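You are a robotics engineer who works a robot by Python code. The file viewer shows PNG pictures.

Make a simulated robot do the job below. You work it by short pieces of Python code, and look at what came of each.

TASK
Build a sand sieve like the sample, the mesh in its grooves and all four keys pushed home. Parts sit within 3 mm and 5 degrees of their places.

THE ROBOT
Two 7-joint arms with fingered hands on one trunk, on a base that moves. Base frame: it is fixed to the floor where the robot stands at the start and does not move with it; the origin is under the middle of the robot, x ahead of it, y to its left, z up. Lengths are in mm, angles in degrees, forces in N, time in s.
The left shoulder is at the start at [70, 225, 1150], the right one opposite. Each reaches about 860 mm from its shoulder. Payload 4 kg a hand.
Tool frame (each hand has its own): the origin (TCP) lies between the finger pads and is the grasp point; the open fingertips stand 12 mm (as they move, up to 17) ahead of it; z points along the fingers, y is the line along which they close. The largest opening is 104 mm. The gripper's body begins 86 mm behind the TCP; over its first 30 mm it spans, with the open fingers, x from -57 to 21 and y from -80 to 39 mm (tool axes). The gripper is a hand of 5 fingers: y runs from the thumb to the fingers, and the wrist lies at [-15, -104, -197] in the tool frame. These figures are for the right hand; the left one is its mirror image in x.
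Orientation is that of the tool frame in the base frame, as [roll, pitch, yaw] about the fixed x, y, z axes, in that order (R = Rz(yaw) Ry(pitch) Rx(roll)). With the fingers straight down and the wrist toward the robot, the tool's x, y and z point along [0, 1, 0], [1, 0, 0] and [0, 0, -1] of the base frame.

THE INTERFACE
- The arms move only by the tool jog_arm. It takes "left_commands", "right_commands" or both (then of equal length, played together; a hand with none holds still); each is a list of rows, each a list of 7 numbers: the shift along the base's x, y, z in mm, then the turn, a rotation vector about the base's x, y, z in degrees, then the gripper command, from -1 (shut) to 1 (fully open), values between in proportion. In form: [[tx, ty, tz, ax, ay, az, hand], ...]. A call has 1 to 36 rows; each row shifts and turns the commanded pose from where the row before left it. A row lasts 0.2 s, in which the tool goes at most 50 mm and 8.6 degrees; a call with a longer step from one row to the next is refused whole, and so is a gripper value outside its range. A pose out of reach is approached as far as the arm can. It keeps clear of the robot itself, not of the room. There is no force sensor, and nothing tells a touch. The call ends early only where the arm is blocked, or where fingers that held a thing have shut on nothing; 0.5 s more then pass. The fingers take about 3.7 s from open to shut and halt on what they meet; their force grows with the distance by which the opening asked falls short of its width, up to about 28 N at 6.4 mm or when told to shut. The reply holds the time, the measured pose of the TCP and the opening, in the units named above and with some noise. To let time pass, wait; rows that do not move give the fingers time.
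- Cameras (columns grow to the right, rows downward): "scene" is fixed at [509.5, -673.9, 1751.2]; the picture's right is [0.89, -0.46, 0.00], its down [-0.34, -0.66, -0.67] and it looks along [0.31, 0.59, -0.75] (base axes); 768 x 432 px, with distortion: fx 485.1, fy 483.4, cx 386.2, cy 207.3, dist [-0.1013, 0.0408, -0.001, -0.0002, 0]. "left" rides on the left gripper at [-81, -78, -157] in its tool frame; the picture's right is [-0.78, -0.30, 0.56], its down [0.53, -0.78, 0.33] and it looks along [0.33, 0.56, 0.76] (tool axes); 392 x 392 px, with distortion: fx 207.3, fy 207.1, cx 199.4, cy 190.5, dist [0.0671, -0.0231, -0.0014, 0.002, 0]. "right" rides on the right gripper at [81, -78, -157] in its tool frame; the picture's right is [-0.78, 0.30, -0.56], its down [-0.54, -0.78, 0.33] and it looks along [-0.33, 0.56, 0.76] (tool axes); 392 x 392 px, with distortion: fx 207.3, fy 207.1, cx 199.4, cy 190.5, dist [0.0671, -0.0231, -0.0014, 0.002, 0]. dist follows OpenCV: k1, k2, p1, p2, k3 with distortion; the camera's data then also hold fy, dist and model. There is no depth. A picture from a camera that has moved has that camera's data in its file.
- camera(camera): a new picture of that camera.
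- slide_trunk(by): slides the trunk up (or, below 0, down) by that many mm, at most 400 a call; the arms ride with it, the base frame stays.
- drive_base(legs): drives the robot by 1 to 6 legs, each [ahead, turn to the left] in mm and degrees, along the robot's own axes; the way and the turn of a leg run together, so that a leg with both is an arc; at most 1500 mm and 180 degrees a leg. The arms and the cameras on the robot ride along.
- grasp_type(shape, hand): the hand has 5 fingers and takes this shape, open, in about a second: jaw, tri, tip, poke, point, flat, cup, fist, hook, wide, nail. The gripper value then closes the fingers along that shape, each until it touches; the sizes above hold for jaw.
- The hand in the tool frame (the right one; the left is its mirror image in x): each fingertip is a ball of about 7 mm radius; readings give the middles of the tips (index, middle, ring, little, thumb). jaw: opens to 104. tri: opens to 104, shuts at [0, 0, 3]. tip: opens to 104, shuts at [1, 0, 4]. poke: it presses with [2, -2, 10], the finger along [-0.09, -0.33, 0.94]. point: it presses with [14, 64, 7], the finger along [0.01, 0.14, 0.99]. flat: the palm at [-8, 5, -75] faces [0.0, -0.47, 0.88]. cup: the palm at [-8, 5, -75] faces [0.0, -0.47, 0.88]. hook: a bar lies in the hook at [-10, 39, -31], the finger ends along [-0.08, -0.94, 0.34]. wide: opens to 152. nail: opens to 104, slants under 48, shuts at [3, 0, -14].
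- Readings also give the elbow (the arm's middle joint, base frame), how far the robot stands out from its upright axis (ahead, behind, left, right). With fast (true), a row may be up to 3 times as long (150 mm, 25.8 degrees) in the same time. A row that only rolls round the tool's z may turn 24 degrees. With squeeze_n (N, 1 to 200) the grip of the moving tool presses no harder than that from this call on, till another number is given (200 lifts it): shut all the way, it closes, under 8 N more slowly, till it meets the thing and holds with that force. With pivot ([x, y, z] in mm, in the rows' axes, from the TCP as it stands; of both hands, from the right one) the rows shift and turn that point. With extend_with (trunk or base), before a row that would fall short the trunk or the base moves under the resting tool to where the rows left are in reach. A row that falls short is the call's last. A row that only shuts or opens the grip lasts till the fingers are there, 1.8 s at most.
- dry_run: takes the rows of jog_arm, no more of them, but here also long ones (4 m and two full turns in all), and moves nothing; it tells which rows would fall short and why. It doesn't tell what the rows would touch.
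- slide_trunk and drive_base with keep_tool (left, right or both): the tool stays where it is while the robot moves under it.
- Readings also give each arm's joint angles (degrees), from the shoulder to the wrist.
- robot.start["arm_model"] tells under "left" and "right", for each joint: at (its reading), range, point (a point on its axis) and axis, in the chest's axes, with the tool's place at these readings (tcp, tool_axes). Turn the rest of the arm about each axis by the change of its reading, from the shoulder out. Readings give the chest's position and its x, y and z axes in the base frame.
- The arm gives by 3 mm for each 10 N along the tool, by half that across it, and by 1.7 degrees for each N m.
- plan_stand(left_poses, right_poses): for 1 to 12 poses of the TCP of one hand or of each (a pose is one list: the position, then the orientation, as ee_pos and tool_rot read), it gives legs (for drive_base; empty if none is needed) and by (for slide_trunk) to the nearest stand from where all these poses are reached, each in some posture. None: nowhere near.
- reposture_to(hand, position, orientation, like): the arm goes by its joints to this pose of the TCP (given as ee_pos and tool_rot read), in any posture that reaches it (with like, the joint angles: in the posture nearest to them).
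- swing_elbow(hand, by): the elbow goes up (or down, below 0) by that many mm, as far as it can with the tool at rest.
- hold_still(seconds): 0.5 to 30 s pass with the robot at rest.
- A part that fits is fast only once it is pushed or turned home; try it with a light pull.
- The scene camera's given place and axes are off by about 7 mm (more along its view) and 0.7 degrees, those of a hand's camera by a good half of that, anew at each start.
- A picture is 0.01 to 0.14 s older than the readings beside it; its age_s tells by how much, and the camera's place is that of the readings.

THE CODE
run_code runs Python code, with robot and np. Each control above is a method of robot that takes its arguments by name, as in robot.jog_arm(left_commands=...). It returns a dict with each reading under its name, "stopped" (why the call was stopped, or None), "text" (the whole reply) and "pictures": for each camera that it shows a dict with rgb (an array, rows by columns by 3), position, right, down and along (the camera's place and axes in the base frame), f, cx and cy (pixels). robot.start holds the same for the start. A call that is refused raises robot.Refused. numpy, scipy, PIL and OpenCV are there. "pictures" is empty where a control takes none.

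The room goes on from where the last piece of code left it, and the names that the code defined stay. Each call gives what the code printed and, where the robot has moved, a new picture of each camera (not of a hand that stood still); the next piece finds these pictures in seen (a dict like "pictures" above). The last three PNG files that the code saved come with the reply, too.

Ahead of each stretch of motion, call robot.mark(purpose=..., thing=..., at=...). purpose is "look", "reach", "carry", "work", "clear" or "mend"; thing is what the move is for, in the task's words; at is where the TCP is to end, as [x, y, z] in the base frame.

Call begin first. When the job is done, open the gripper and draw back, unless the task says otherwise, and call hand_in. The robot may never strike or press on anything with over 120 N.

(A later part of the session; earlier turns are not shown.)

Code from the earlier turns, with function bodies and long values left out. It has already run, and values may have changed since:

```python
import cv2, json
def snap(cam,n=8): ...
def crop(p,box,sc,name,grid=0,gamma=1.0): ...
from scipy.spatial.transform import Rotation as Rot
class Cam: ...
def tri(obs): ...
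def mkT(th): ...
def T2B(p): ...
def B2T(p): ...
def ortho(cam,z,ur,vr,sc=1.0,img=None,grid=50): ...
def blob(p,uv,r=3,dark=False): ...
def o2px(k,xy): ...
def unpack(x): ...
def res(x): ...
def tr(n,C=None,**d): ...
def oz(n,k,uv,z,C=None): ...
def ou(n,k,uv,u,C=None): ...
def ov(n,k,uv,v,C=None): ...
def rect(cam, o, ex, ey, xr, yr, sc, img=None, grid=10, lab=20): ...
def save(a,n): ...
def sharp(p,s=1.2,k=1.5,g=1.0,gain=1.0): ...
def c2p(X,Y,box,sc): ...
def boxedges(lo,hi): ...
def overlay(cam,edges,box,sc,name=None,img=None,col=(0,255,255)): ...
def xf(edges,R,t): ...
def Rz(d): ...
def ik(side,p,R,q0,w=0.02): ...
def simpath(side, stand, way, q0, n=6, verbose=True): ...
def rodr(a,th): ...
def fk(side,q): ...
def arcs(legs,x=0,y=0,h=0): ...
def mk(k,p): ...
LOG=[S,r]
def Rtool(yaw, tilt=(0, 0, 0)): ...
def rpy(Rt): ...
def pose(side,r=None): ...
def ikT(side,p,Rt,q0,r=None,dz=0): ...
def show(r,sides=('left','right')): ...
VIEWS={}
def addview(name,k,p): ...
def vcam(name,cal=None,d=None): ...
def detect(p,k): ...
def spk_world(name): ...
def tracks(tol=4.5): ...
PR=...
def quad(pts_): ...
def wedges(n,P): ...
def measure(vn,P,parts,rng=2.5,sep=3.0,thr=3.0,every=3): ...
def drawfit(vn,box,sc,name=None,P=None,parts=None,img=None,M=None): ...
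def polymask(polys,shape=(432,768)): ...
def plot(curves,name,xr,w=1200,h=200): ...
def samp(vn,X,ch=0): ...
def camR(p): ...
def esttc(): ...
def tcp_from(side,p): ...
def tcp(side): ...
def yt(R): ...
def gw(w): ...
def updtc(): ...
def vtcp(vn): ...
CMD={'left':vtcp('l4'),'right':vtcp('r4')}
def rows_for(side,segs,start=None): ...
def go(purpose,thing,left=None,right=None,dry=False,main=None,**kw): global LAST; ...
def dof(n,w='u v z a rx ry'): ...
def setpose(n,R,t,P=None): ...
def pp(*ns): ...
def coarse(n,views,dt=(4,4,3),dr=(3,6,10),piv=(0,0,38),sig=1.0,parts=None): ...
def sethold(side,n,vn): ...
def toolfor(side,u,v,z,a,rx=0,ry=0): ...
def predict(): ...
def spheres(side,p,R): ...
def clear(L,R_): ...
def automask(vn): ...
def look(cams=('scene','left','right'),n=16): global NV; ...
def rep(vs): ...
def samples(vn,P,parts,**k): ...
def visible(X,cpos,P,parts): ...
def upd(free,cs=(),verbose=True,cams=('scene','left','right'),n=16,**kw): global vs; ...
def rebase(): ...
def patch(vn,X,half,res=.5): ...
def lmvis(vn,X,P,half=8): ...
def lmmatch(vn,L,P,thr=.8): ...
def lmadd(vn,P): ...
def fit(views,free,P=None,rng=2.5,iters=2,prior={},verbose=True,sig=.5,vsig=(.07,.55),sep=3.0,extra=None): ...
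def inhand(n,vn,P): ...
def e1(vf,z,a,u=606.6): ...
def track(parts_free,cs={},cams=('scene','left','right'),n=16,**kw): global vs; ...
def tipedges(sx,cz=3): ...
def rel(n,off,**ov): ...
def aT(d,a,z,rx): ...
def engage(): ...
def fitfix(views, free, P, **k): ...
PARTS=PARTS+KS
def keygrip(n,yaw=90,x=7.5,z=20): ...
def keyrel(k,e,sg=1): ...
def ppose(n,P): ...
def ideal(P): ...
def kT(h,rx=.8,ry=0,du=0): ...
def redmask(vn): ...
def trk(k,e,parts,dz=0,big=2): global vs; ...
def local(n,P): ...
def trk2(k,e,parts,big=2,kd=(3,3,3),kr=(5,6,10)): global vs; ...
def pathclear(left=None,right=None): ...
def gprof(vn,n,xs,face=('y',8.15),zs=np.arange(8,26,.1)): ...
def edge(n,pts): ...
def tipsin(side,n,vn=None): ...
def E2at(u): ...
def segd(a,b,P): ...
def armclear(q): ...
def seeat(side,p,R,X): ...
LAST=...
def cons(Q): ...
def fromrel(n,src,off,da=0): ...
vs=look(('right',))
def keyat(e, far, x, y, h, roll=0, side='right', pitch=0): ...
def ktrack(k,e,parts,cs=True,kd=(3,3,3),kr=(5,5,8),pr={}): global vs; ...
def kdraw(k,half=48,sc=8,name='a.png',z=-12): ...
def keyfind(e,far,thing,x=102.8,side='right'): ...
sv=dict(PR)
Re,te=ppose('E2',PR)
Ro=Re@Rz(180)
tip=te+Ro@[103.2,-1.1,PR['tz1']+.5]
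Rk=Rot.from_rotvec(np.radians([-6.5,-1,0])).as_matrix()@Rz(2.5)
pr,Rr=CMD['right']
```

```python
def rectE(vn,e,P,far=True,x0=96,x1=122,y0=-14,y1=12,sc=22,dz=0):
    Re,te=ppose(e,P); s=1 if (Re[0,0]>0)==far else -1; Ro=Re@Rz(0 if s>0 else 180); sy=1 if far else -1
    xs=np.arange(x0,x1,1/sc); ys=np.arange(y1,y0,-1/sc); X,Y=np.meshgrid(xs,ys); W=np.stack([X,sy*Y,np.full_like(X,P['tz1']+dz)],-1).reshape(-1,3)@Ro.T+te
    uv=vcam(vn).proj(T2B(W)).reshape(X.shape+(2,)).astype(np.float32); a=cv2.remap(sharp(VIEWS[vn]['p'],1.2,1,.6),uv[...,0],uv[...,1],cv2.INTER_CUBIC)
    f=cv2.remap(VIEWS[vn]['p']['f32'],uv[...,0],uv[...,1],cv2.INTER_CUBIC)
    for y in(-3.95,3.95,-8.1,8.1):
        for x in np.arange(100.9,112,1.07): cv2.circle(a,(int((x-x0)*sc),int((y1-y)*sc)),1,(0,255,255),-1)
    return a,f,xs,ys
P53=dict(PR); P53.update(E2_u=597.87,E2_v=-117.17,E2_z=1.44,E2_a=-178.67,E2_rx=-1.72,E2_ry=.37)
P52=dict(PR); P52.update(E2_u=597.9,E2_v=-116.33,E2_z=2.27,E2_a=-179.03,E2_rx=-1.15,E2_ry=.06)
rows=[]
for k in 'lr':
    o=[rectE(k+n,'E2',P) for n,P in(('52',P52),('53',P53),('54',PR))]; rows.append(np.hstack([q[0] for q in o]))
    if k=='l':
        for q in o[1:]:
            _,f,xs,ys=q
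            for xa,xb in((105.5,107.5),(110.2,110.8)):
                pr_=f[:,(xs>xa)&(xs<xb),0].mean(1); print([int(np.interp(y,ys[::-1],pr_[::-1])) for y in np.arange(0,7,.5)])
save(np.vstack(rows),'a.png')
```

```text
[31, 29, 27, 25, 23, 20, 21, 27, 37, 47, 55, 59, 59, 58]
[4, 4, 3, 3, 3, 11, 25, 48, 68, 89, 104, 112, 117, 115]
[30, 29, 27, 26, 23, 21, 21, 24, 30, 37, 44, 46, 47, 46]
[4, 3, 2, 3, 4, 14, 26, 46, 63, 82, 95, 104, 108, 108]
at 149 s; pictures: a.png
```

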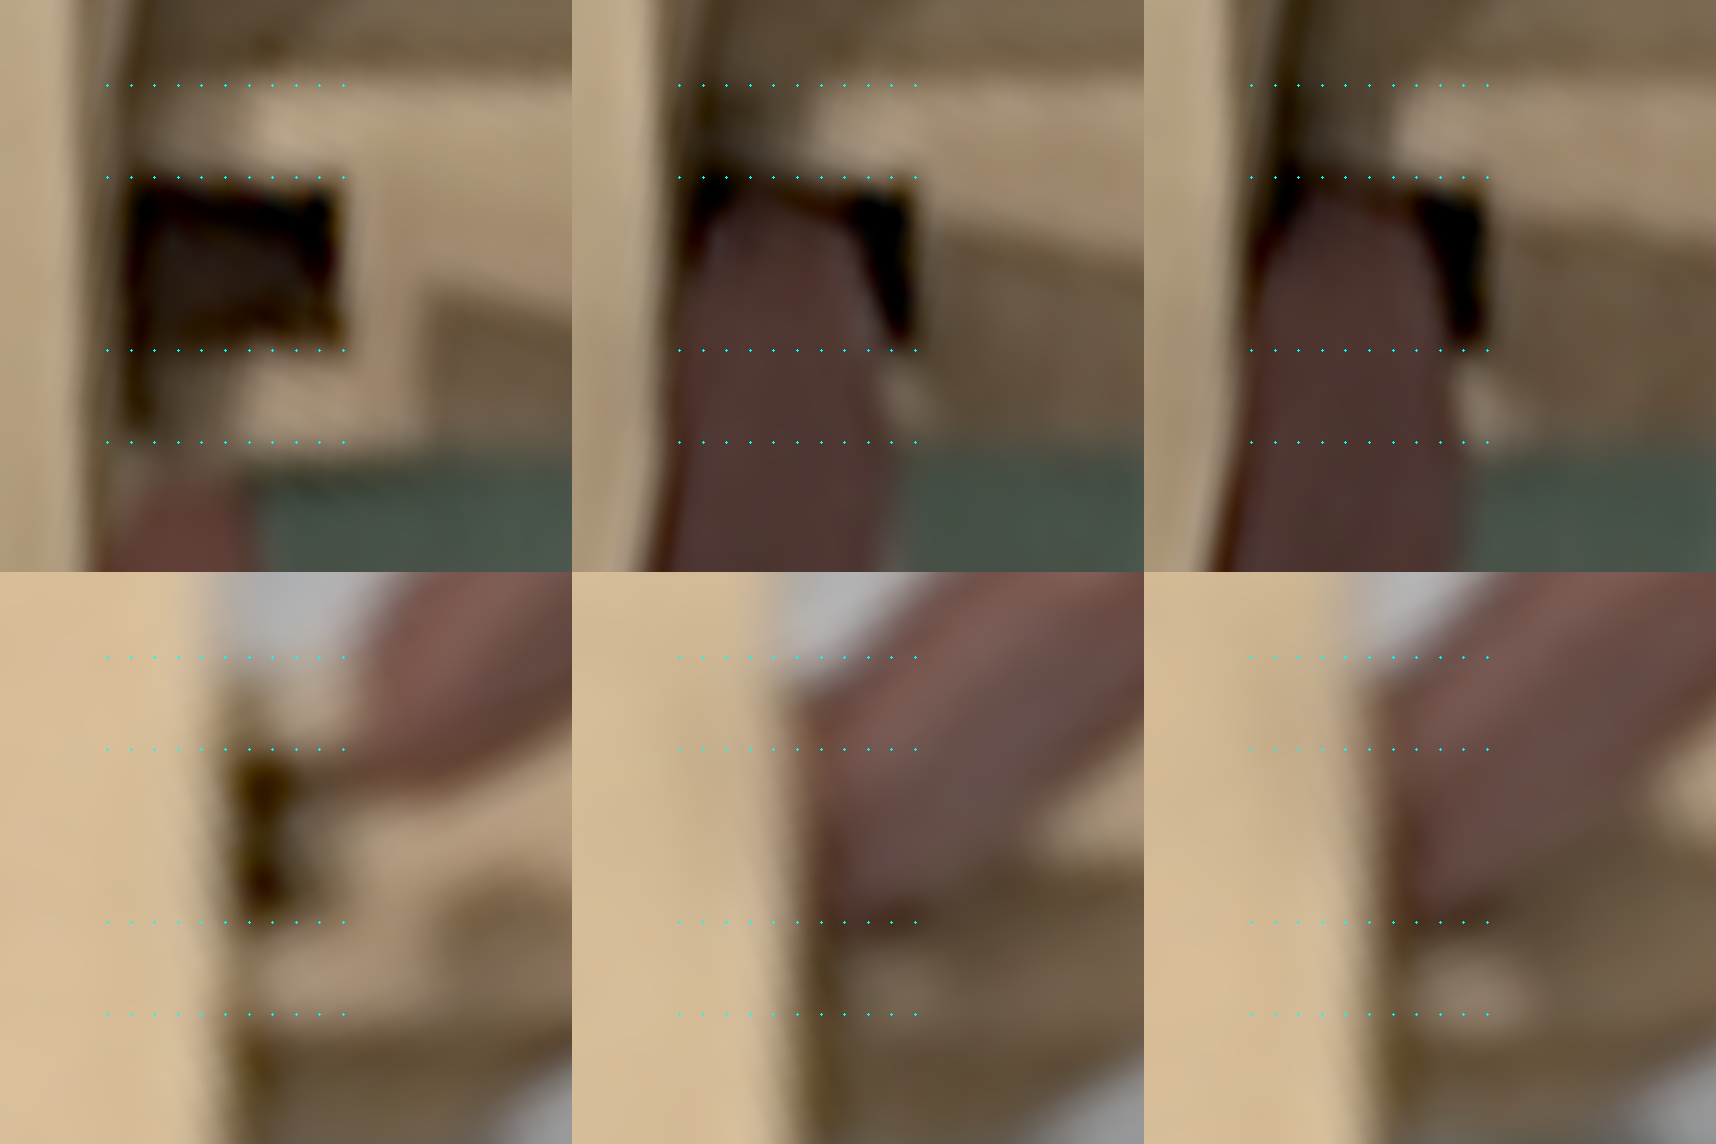

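```python
pr,Rr=CMD['right']
r=go('work','second key',right=[(pr+[0,.8,0],None,None,2),(pr+[0,.9,-4.2],None,None,4,'lin')])
ktrack('K2','E2',['A','E2','M'],kd=(2,2,4),kr=(4,3,4)); kdraw('K2')
```

```text
t 150.1 stopped None | []
right [ 710.  -107.2  932.6] err [1.8 1.1 0. ] (86.0, [-0.15, -3.01, -0.0]) w 4.5 q [83, -1, -104, 74, 103, -40, -32] elb [ 561. -473. 1213.]
['s55', 'l55', 'r55']
coarse K2 [-0.5 -1.4  2.3 -3.8  3.  -0.4] 573 522
A: u 694.88(0.39) v -242.05(0.21) z 1.69(0.21) a 1.99(0.12) rx -0.48(0.09) ry 0.48(0.29)
E2: u 597.71(0.32) v -116.77(0.62) z 1.37(0.36) a -178.83(0.19) rx -1.54(0.55) ry 0.40(0.22)
M: u 602.38(0.27) v -245.29(0.31) z -0.89(0.22) a 2.16(0.21) rx -0.24(0.10) ry 0.20(0.12)
K2: u 700.96(0.21) v -109.98(0.35) z 85.43(0.52) a 1.81(2.08) rx -6.31(0.81) ry -0.31(0.64)
s55 n425 e0.20 lm0 | l55 n372 e0.20 lm8 | r55 n458 e0.21 lm13
l55 [802.34, -32.77, 870.45] vs cmd [-0.2, -0.05, 0.28] [0.0, -0.0, -0.01]
r55 [709.26, -108.21, 933.6] vs cmd [1.01, 0.06, 1.03] [0.01, 0.07, -0.03]
A depth [5.8 5.1] z [17.1 18.1] along 0.2
E1 depth [6.9 5.5] z [17.5 17. ] along 2.4
E2 depth [2.7 5.6] z [17.3 18. ] along 0.2
A E1 shoulder gap 2.0 lat 0.1 z -0.1
A E2 shoulder gap -0.1 lat 0.1 z -0.1
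K2 in E2 tip [103.1  -0.5   0.5] neck [102.7   2.4  35.1] top [102.4   4.8  64. ] yaw 0.6
at 150 s; pictures: scene, right, a.png
```

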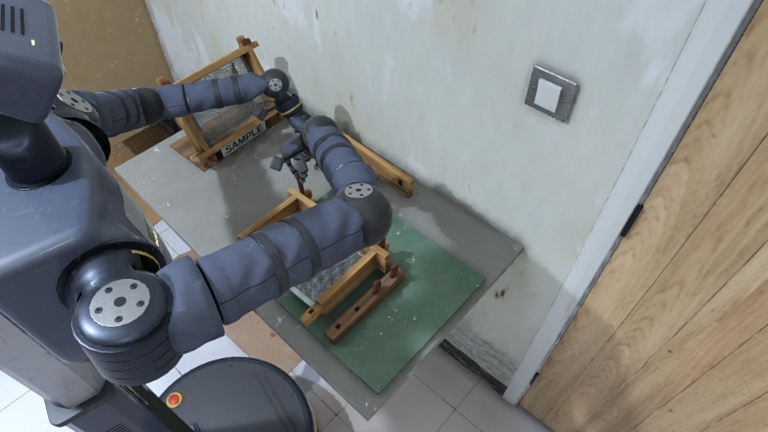

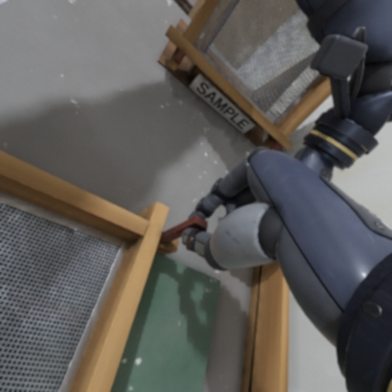

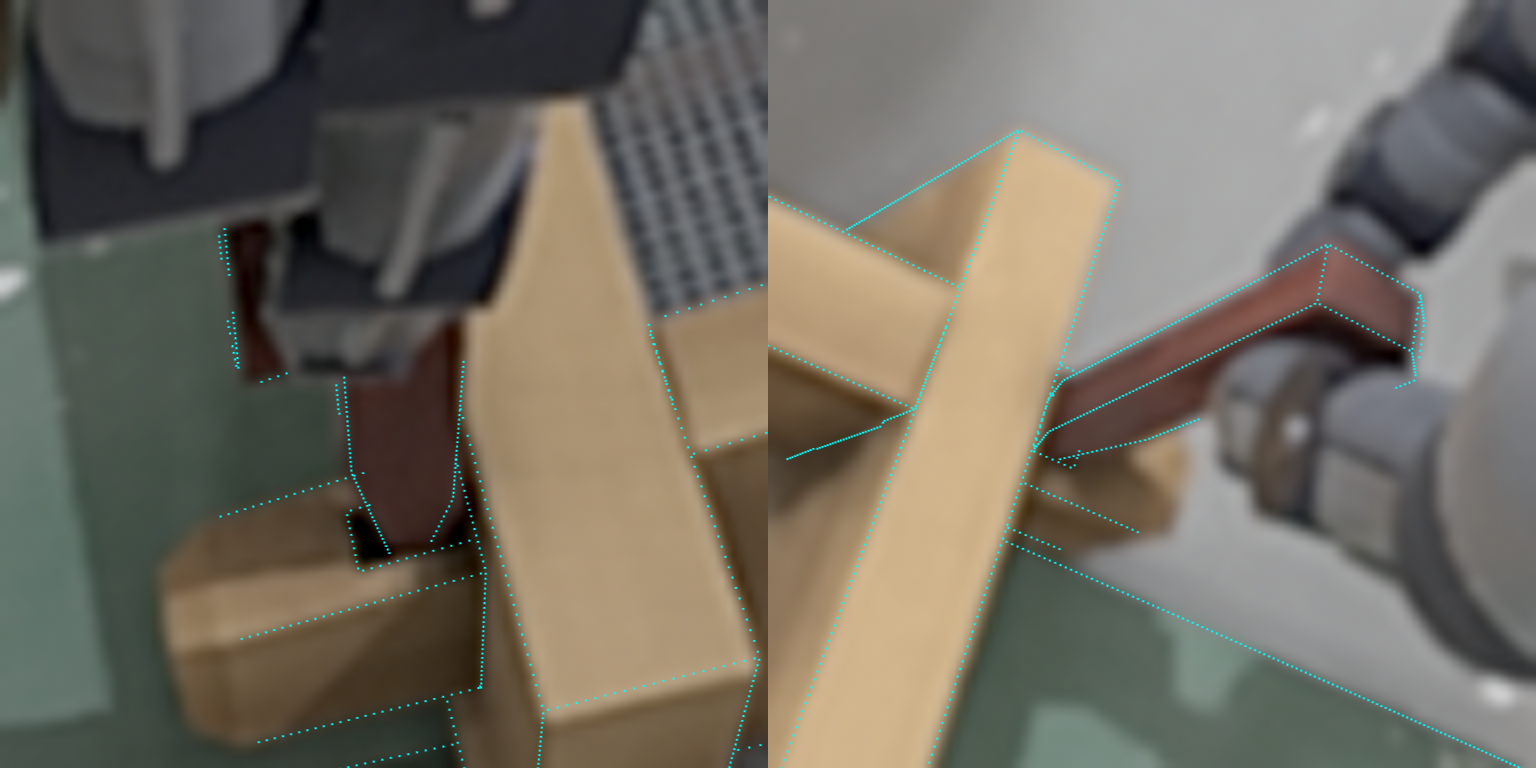

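```python
def gapL(e,far=True,vn=None,P=None):
    a,f,xs,ys=rectE(vn or vs[1],e,P or PR,far)
    for xa,xb in((103.5,105),(105.5,107.5),(110.2,110.8)):
        pr_=f[:,(xs>xa)&(xs<xb),0].mean(1); print([int(np.interp(y,ys[::-1],pr_[::-1])) for y in np.arange(-1,7,.5)])
    return a
a0=gapL('E2'); b0=rectE(vs[2],'E2',PR)[0]
pr,Rr=CMD['right']
r=go('work','second key',right=[(pr+[0,0,5.6],None,None,4,'lin')])
ktrack('K2','E2',['A','E2','M'],kd=(2,2,3),kr=(4,3,4)); kdraw('K2')
save(np.vstack([np.hstack([a0,gapL('E2')]),np.hstack([b0,rectE(vs[2],'E2',PR)[0]])]),'b.png')
```

```text
[30, 30, 28, 26, 24, 23, 20, 17, 15, 15, 17, 22, 26, 29, 31, 31]
[33, 32, 31, 30, 29, 27, 25, 22, 24, 30, 40, 49, 57, 61, 61, 60]
[5, 4, 4, 3, 2, 3, 3, 12, 25, 47, 67, 87, 101, 110, 114, 113]
t 151.2 stopped None | []
right [ 709.6 -108.7  936.5] err [ 0.4 -0.5 -2.7] (86.1, [-0.25, -2.94, 0.0]) w 4.4 q [83, 0, -104, 75, 103, -40, -32] elb [ 561. -475. 1215.]
['s56', 'l56', 'r56']
coarse K2 [-1.1 -2.  -2.7  1.3 -0.3  4. ] 511 428
A: u 694.27(0.29) v -242.36(0.20) z 2.46(0.20) a 1.71(0.08) rx -0.09(0.08) ry 0.54(0.27)
E2: u 597.67(0.32) v -116.37(0.64) z 2.39(0.35) a -179.11(0.18) rx -0.79(0.56) ry 0.06(0.21)
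M: u 601.76(0.26) v -245.25(0.28) z -0.58(0.21) a 1.74(0.19) rx -0.06(0.10) ry 0.09(0.12)
K2: u 700.37(0.23) v -111.36(0.39) z 88.09(0.51) a 0.96(2.13) rx -4.79(0.81) ry -0.41(0.67)
s56 n434 e0.10 lm0 | l56 n397 e0.20 lm7 | r56 n457 e0.19 lm10
l56 [802.74, -32.75, 870.01] vs cmd [0.4, 0.03, -0.44] [-0.01, 0.03, 0.0]
r56 [708.79, -109.91, 936.95] vs cmd [-0.48, -1.7, -2.25] [-0.07, 0.02, 0.05]
A depth [5.4 5.3] z [17.2 17.3] along -0.1
E1 depth [6.2 6.1] z [17.3 17.1] along 0.8
E2 depth [2.7 5.2] z [17.4 17.3] along -0.3
A E1 shoulder gap 0.8 lat -0.5 z -0.0
A E2 shoulder gap 0.3 lat 0.1 z -0.2
K2 in E2 tip [102.9  -0.2   1.4] neck [102.7   2.2  36. ] top [102.5   4.3  64.9] yaw 0.1
[29, 27, 25, 23, 21, 19, 17, 14, 12, 12, 15, 20, 24, 27, 28, 28]
[31, 30, 29, 27, 25, 23, 20, 19, 20, 26, 34, 44, 51, 53, 54, 53]
[3, 3, 4, 3, 4, 2, 4, 10, 24, 43, 62, 83, 97, 107, 109, 109]
at 151 s; pictures: scene, right, a.png, b.png
```

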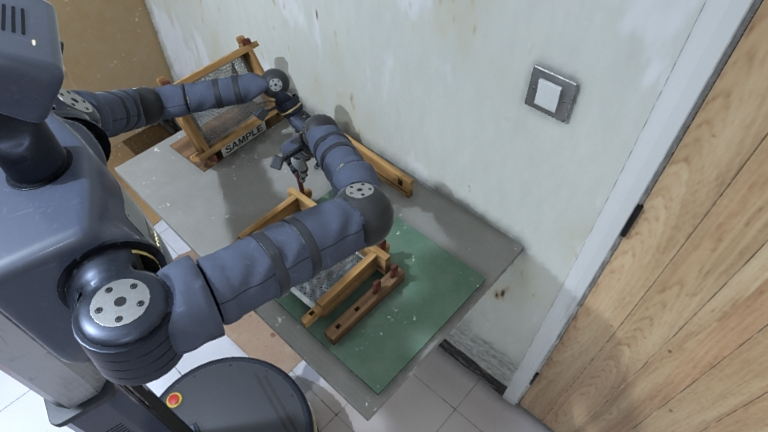

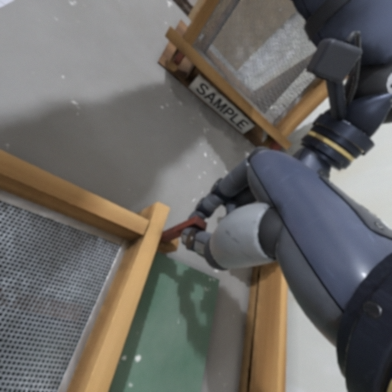

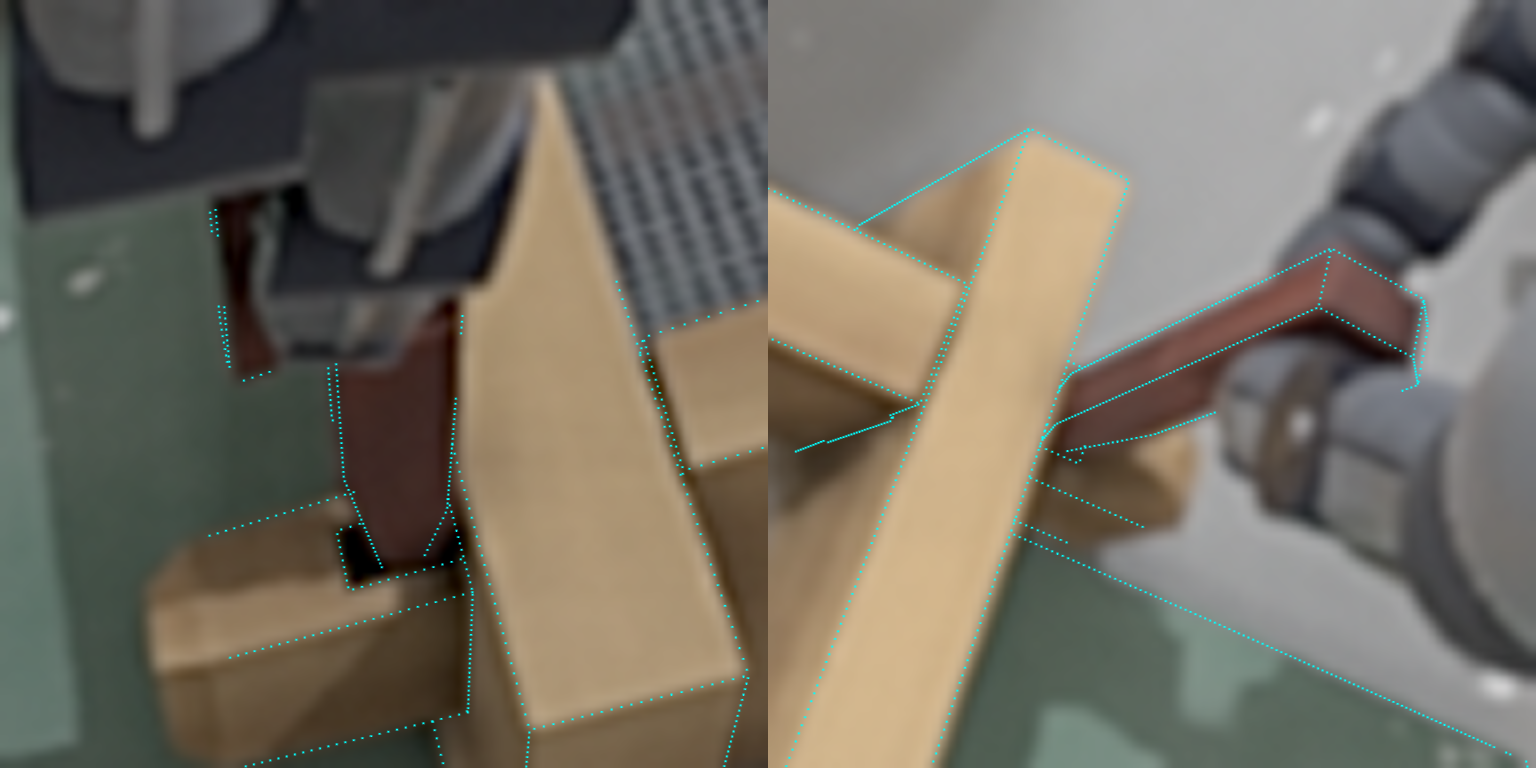

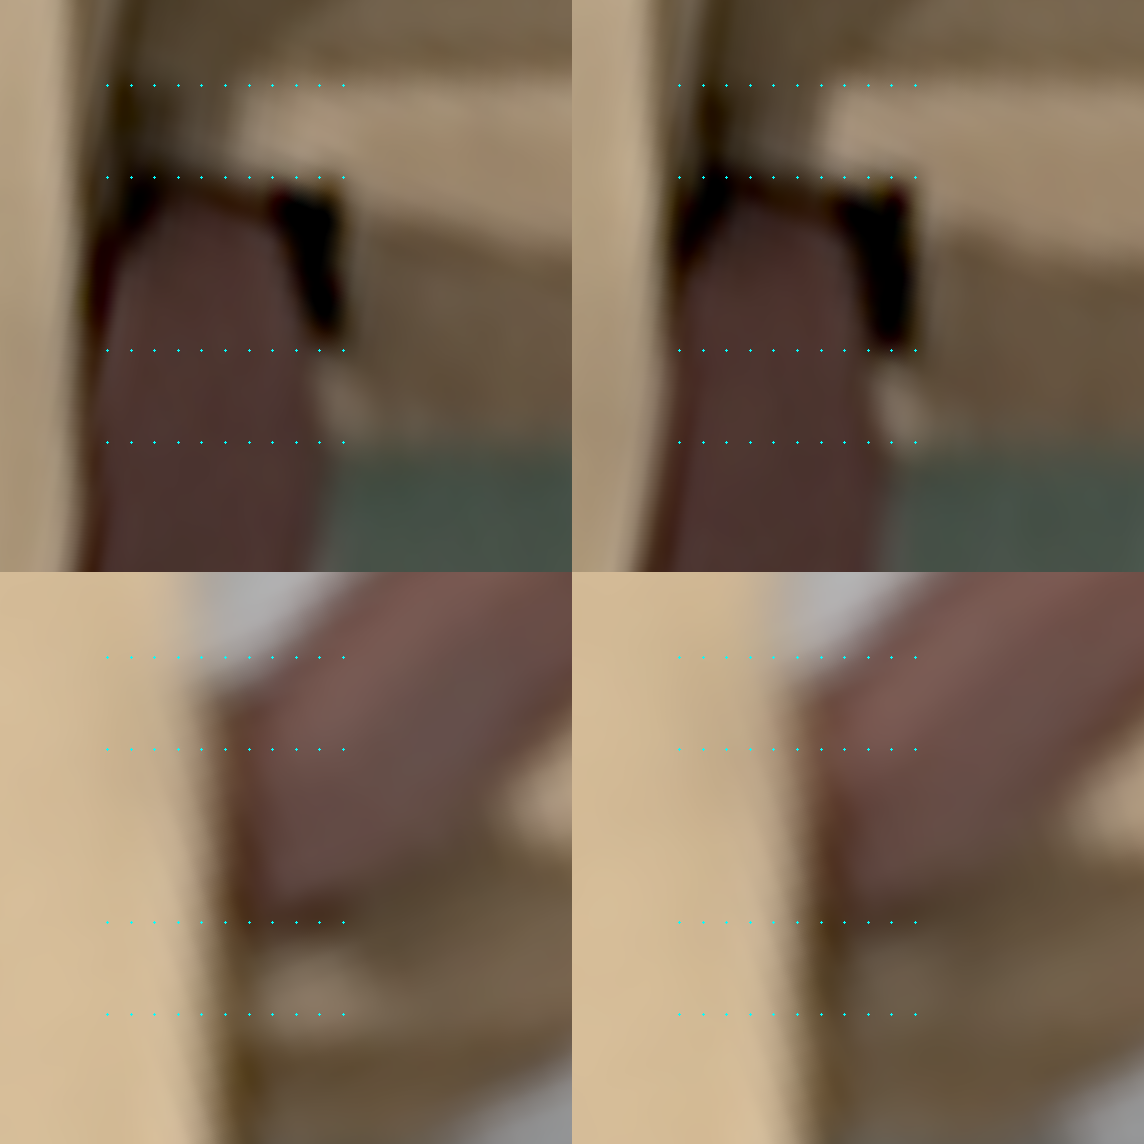

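```python
def keyslant(e,far,sg=1,x=102.8,side='right',yb=.3,hb=.8,n0=4):
    W=[(-3.6,3.5,-18,n0),(-2.6,1.3,-18,2),(2.2,-1.1,-18,4,'lin'),(2.2,-2.6,-17,2),(1.8,-4.3,-9,3),(1.4,-6.5,-3,2)]
    return [keyat(e,far,x,sg*w[0]+yb,w[1]+hb,sg*w[2],side)+(None,)+tuple(w[3:]) for w in W]
R_=keyslant('E2',True); print(pathclear(None,R_)); go('x','x',right=R_,dry=True)
```

```text
[39, 38, 35, 34, 33, 32, 32, 32, 32, 32, 31, 31, 31, 32, 32, 33, 34, 36]
every row is in reach
right fingertips at the last pose, as now bent (base frame): [[701.0, 154.0, 925.0], [710.0, 145.0, 987.0], [726.0, 148.0, 995.0], [738.0, 150.0, 1001.0], [705.0, 138.0, 925.0]]
at 151 s; pictures: scene
```

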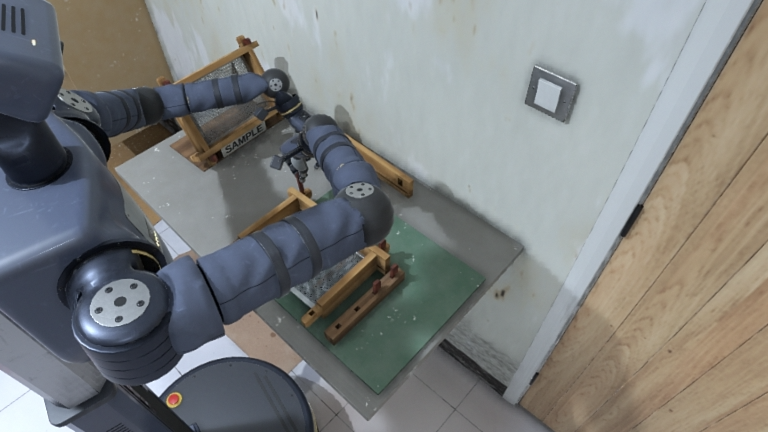

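```python
r=go('work','second key',right=R_[:4])
ktrack('K2','E2',['A','E2','M'],kd=(2,3,3),kr=(5,3,4)); kdraw('K2')
```

```text
t 154.1 stopped None | []
right [709.7 -92.3 931.1] err [ 0.9  2.6 -0.2] (85.6, [-13.2, -2.45, 0.39]) w 4.3 q [77, -10, -94, 66, 86, -60, -25] elb [ 559. -418. 1188.]
['s57', 'l57', 'r57']
coarse K2 [ 2.   0.5 -1.3 -5.   0.6  1. ] 390 330
A: u 694.25(0.31) v -242.03(0.22) z 2.69(0.31) a 1.74(0.09) rx -0.00(0.14) ry 0.74(0.35)
E2: u 597.66(5.00) v -115.56(0.81) z 2.90(0.53) a -179.36(0.19) rx -0.56(0.75) ry 0.05(0.26)
M: u 601.81(0.25) v -245.07(0.28) z -0.44(0.24) a 1.71(0.19) rx 0.01(0.12) ry 0.09(0.12)
K2: u 701.99(1.80) v -99.42(1.22) z 81.36(3.40) a 1.09(2.87) rx -21.44(2.65) ry -0.38(2.39)
s57 n531 e0.10 lm0 | l57 n208 e0.30 lm7 | r57 n431 e0.18 lm12
l57 [802.67, -32.73, 870.14] vs cmd [-0.08, 0.02, 0.13] [-0.0, -0.04, 0.01]
r57 [708.68, -93.04, 931.23] vs cmd [-0.15, 1.84, -0.06] [0.07, 0.29, -0.29]
A depth [5.3 5.4] z [17.2 17.2] along -0.3
E1 depth [6. 6.] z [17.3 17.1] along 0.8
E2 depth [1.8 5. ] z [17.2 17.1] along -0.4
A E1 shoulder gap 1.0 lat -0.2 z -0.1
A E2 shoulder gap 0.3 lat 0.1 z -0.1
K2 in E2 tip [104.5   1.8  -3.6] neck [104.4  14.2  28.9] top [104.3  24.5  56. ] yaw 0.4
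at 154 s; pictures: scene, right, a.png
```

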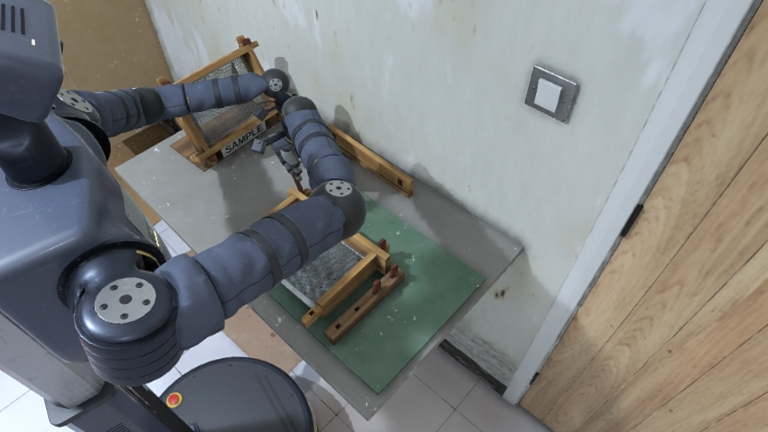

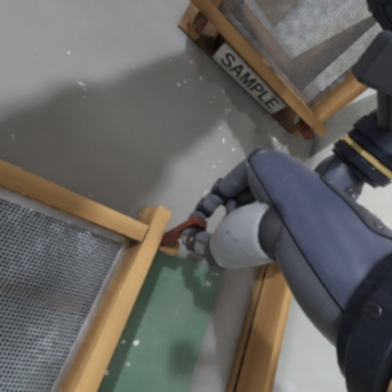

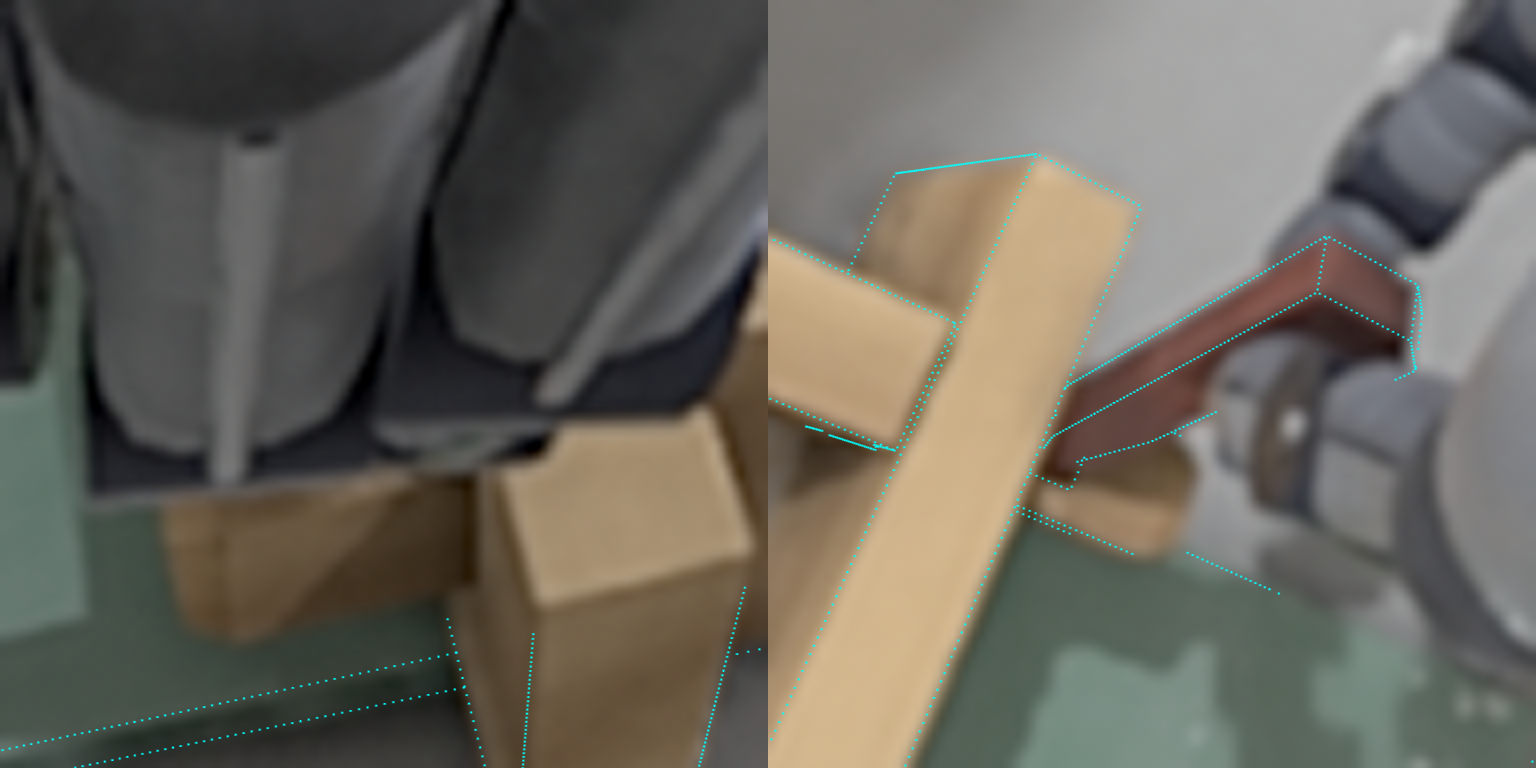

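```python
Re,te=ppose('E2',PR); Ro=Re@Rz(180); tip=te+Ro@[103.1,.85,PR['tz1']-1.6]; Rk=Rot.from_rotvec(np.radians([-21.3,-.4,0])).as_matrix()@Rz(1); setpose('K2',Rk,tip+Rk@[0,0,PR['kL']]); rebase(); print(tipsin('right','K2'))
R_=[keyat('E2',True,102.6,.8,-3,-12)+(None,3),keyat('E2',True,102.2,.5,-5.5,-4)+(None,2),keyat('E2',True,101.9,.3,-11,-1)+(None,2)]
r=go('work','second key',right=R_)
ktrack('K2','E2',['A','E2','M'],kd=(2,2,3),kr=(4,3,4)); kdraw('K2')
```

```text
[[  7.7   8.1  18.6]
 [ 13.7 -11.2  78.8]
 [ 30.4 -15.8  86.4]
 [ 42.2 -18.8  91.6]
 [  7.5  -9.   17.7]]
t 156.0 stopped None | []
right [ 709.7 -112.7  924. ] err [ 1.9 -0.  -1.5] (85.27, [6.48, -2.13, -0.09]) w 4.3 q [67, 4, -86, 76, 90, -48, -36] elb [ 534. -499. 1133.]
['s58', 'l58', 'r58']
coarse K2 [-0.3 -1.8 -0.8 -1.2  2.3  3.9] 516 470
A: u 694.10(0.47) v -242.02(0.20) z 2.51(0.19) a 1.73(0.16) rx -0.10(0.08) ry 0.66(0.28)
E2: u 597.66(0.35) v -116.33(0.59) z 2.49(0.31) a -179.07(0.16) rx -1.17(0.52) ry 0.05(0.18)
M: u 601.39(0.43) v -245.03(0.28) z -0.54(0.21) a 1.74(0.30) rx -0.05(0.10) ry 0.09(0.12)
K2: u 699.67(0.81) v -114.05(0.83) z 75.85(0.55) a 1.42(2.30) rx -1.12(1.73) ry 1.42(2.11)
s58 n320 e0.10 lm0 | l58 n374 e0.20 lm8 | r58 n453 e0.11 lm10
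l58 [802.71, -32.71, 870.04] vs cmd [0.04, 0.02, -0.1] [0.0, 0.03, -0.02]
r58 [708.61, -114.17, 925.02] vs cmd [0.71, -1.56, -0.44] [-0.06, -0.05, -0.12]
A depth [5.1 5.1] z [17.2 17.3] along -0.2
E1 depth [6.  5.9] z [17.3 17.1] along 0.4
E2 depth [2.9 5.2] z [17.3 17.3] along 0.1
A E1 shoulder gap 0.7 lat -0.1 z -0.1
A E2 shoulder gap 0.2 lat 0.1 z -0.1
K2 in E2 tip [101.1  -0.8 -11.1] neck [101.9  -0.9  23.6] top [102.6  -0.9  52.6] yaw 0.5
at 156 s; pictures: scene, right, a.png
```

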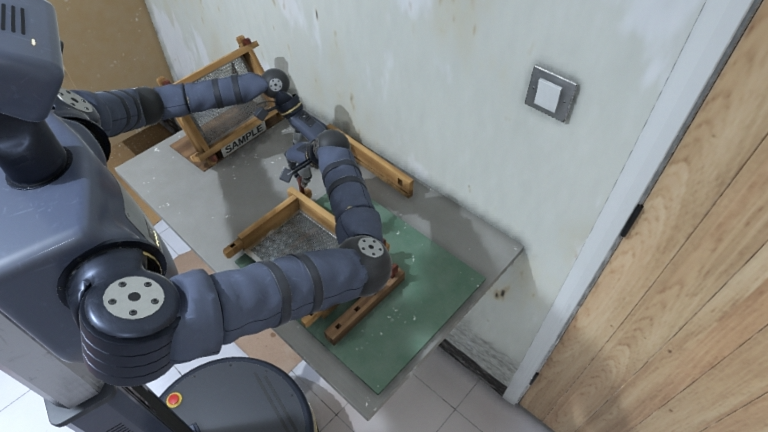

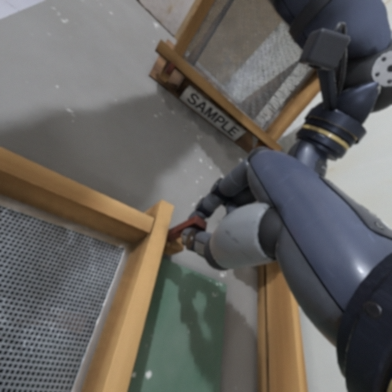

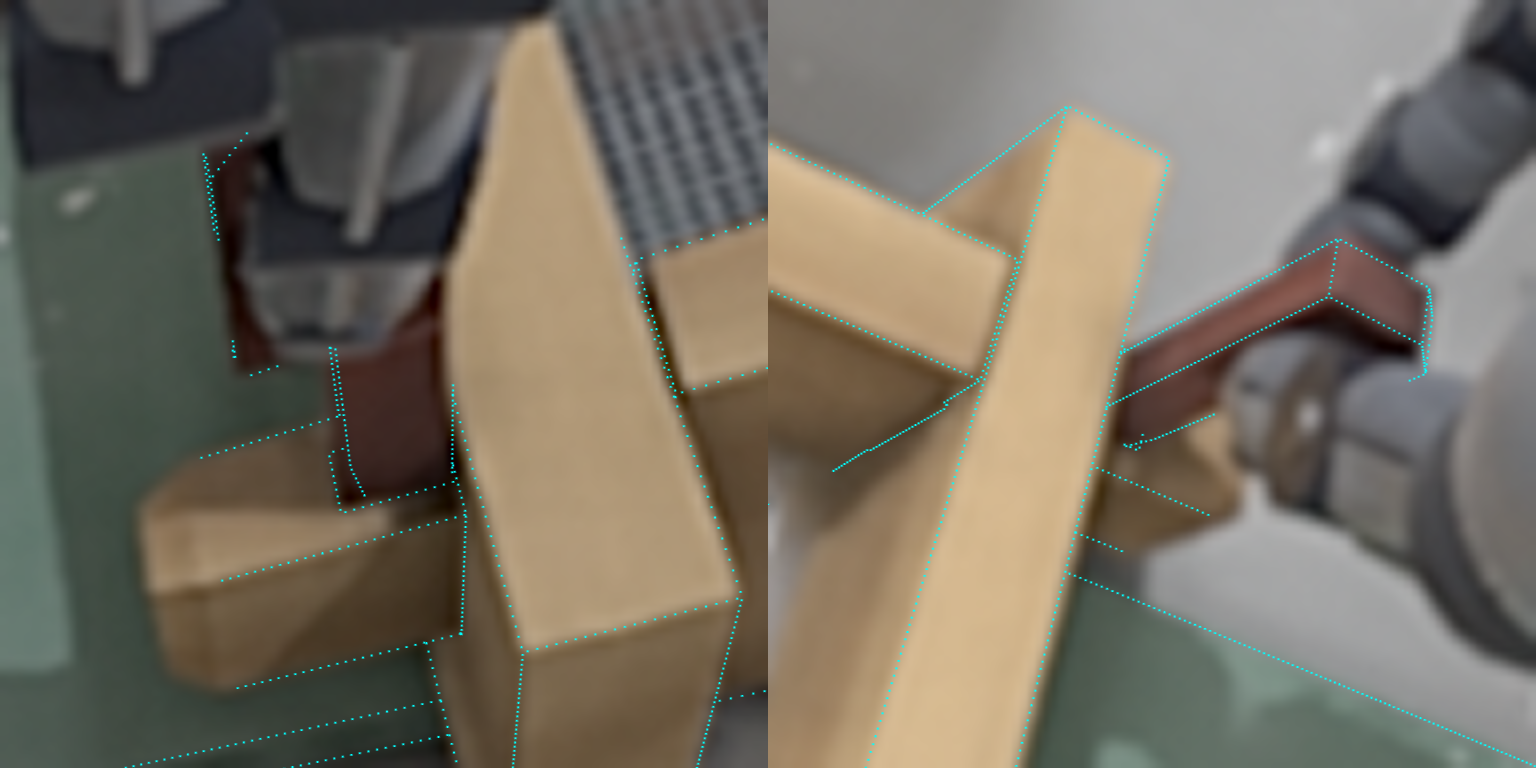

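```python
r=go('work','second key',right=[keyat('E2',True,101.5,-.2,-34.7+3.5,0)+(None,6)])
ktrack('K2','E2',['A','E2','M'],kd=(2,2,3),kr=(3,3,4)); kdraw('K2',z=8); print(LAST['right_fingertips'])
```

```text
t 157.6 stopped None | []
right [ 707.7 -112.6  904. ] err [ 0.1  1.3 -1.1] (85.05, [6.25, -3.4, -0.16]) w 4.3 q [66, 4, -87, 76, 87, -46, -36] elb [ 530. -495. 1123.]
['s59', 'l59', 'r59']
coarse K2 [ 0.6 -0.3 -1.1 -2.  -3.   3.8] 189 179
A: u 694.40(0.51) v -241.84(0.20) z 2.54(0.19) a 1.91(0.17) rx -0.06(0.08) ry -0.06(0.30)
E2: u 597.92(0.58) v -116.30(0.55) z 2.48(0.32) a -179.00(0.18) rx -1.18(0.47) ry 0.01(0.21)
M: u 601.68(0.43) v -245.06(0.28) z -0.55(0.21) a 1.87(0.30) rx -0.04(0.10) ry 0.09(0.12)
K2: u 700.15(1.18) v -113.53(1.37) z 54.31(0.71) a 6.19(2.23) rx -2.36(2.82) ry -2.76(2.68)
s59 n347 e0.10 lm0 | l59 n362 e0.20 lm8 | r59 n453 e0.11 lm10
l59 [802.84, -32.74, 869.95] vs cmd [0.14, -0.03, -0.08] [0.01, 0.01, 0.01]
r59 [706.74, -113.81, 905.27] vs cmd [-0.87, 0.15, 0.18] [-0.13, 0.05, 0.04]
A depth [5.3 5.4] z [17.2 17.3] along -0.2
E1 depth [6.3 5.7] z [17.3 17.1] along 1.0
E2 depth [2.7 5.3] z [17.4 17.2] along 0.4
A E1 shoulder gap 0.9 lat 0.0 z -0.0
A E2 shoulder gap -0.7 lat 0.1 z -0.1
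K2 in E2 tip [103.9  -0.8 -32.6] neck [102.2  -0.1   2. ] top [100.9   0.5  31. ] yaw 5.2
[[1.4, 8.0, 3.9], [-7.8, -1.8, -58.2], [-25.1, -3.8, -65.7], [-37.2, -4.9, -70.8], [0.0, -9.0, 2.4]]
at 158 s; pictures: scene, right, a.png
```

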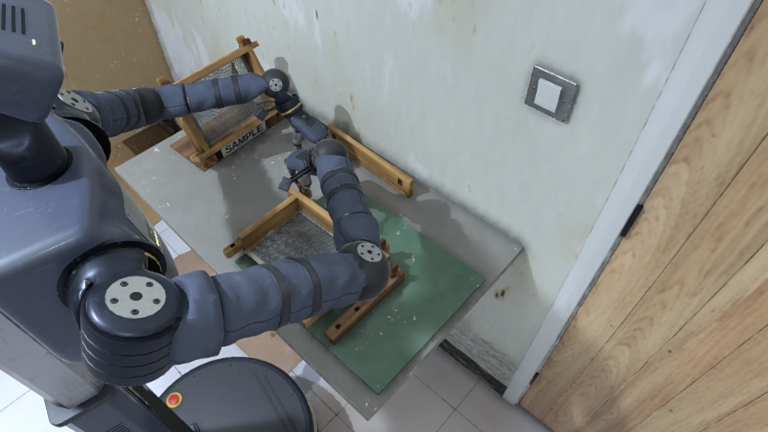

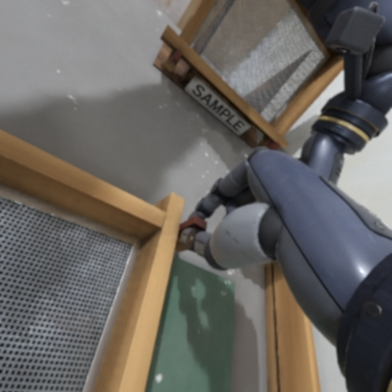

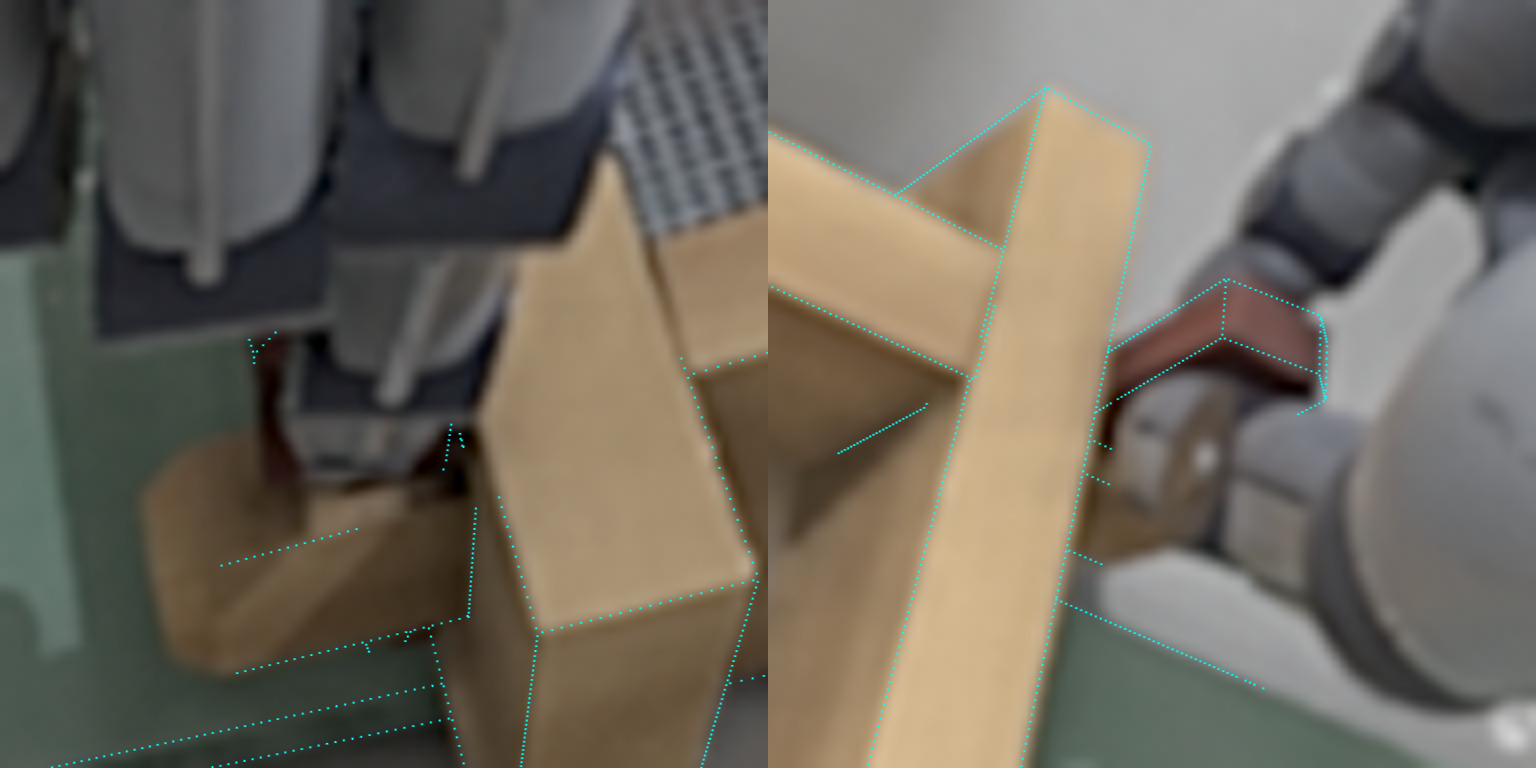

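```python
pr,Rr=CMD['right']; pr0=pr.copy()
r=go('work','second key',right=[(pr+[.3,0,-10.5],None,None,4,'lin'),(None,None,None,2)])
PR['K2_z']+=0
vs=look()
for v in vs[1:]: redmask(v)
PR.update(K2_z=50.8,K2_a=3,K2_ry=0,K2_rx=-1.5)
fit({v:PARTS for v in vs},sum([dof(n) for n in ['A','E2','M','K2']],[]),iters=3,extra=cons); rep(vs); engage(); keyrel('K2','E2'); kdraw('K2',z=8); print(LAST['right_fingertips'])
```

```text
t 158.9 stopped None | []
right [ 708.4 -111.4  897.1] err [1.4 2.5 2.4] (84.81, [6.45, -3.64, -0.18]) w 4.4 q [65, 4, -88, 74, 88, -44, -37] elb [ 531. -491. 1121.]
['s60', 'l60', 'r60']
A: u 694.90(0.53) v -241.79(0.21) z 1.44(0.21) a 1.96(0.18) rx -0.58(0.09) ry 0.39(0.30)
E2: u 598.40(0.61) v -115.53(0.69) z 0.29(0.42) a -179.34(0.24) rx -2.14(0.56) ry -0.00(0.27)
M: u 601.91(0.47) v -244.64(0.34) z -1.61(0.33) a 1.72(0.33) rx -0.56(0.14) ry 0.07(0.22)
K2: u 699.21(2.39) v -113.51(2.72) z 50.48(3.58) a 2.33(3.00) rx -3.16(3.25) ry -1.50(2.77)
s60 n354 e0.10 lm0 | l60 n334 e0.20 lm8 | r60 n440 e0.21 lm11
l60 [802.14, -32.86, 870.37] vs cmd [-0.7, -0.12, 0.42] [0.0, -0.04, -0.0]
r60 [707.23, -112.51, 898.1] vs cmd [0.19, 1.3, 3.33] [0.15, -0.17, -0.11]
A depth [4.4 5.4] z [17.3 17.3] along -0.0
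E1 depth [5.4 5.3] z [17.3 17.2] along 0.9
E2 depth [2.  5.1] z [17.3 17.2] along 0.3
A E1 shoulder gap 1.9 lat 0.4 z -0.1
A E2 shoulder gap -0.5 lat 0.6 z -0.1
K2 in E2 tip [101.7  -1.6 -34.3] neck [100.8  -1.    0.4] top [100.1  -0.5  29.4] yaw 1.7
[[0.7, 8.8, 4.2], [-7.8, -1.8, -58.2], [-25.1, -3.8, -65.7], [-37.2, -4.9, -70.8], [-0.4, -9.3, 3.0]]
at 159 s; pictures: scene, right, a.png
```

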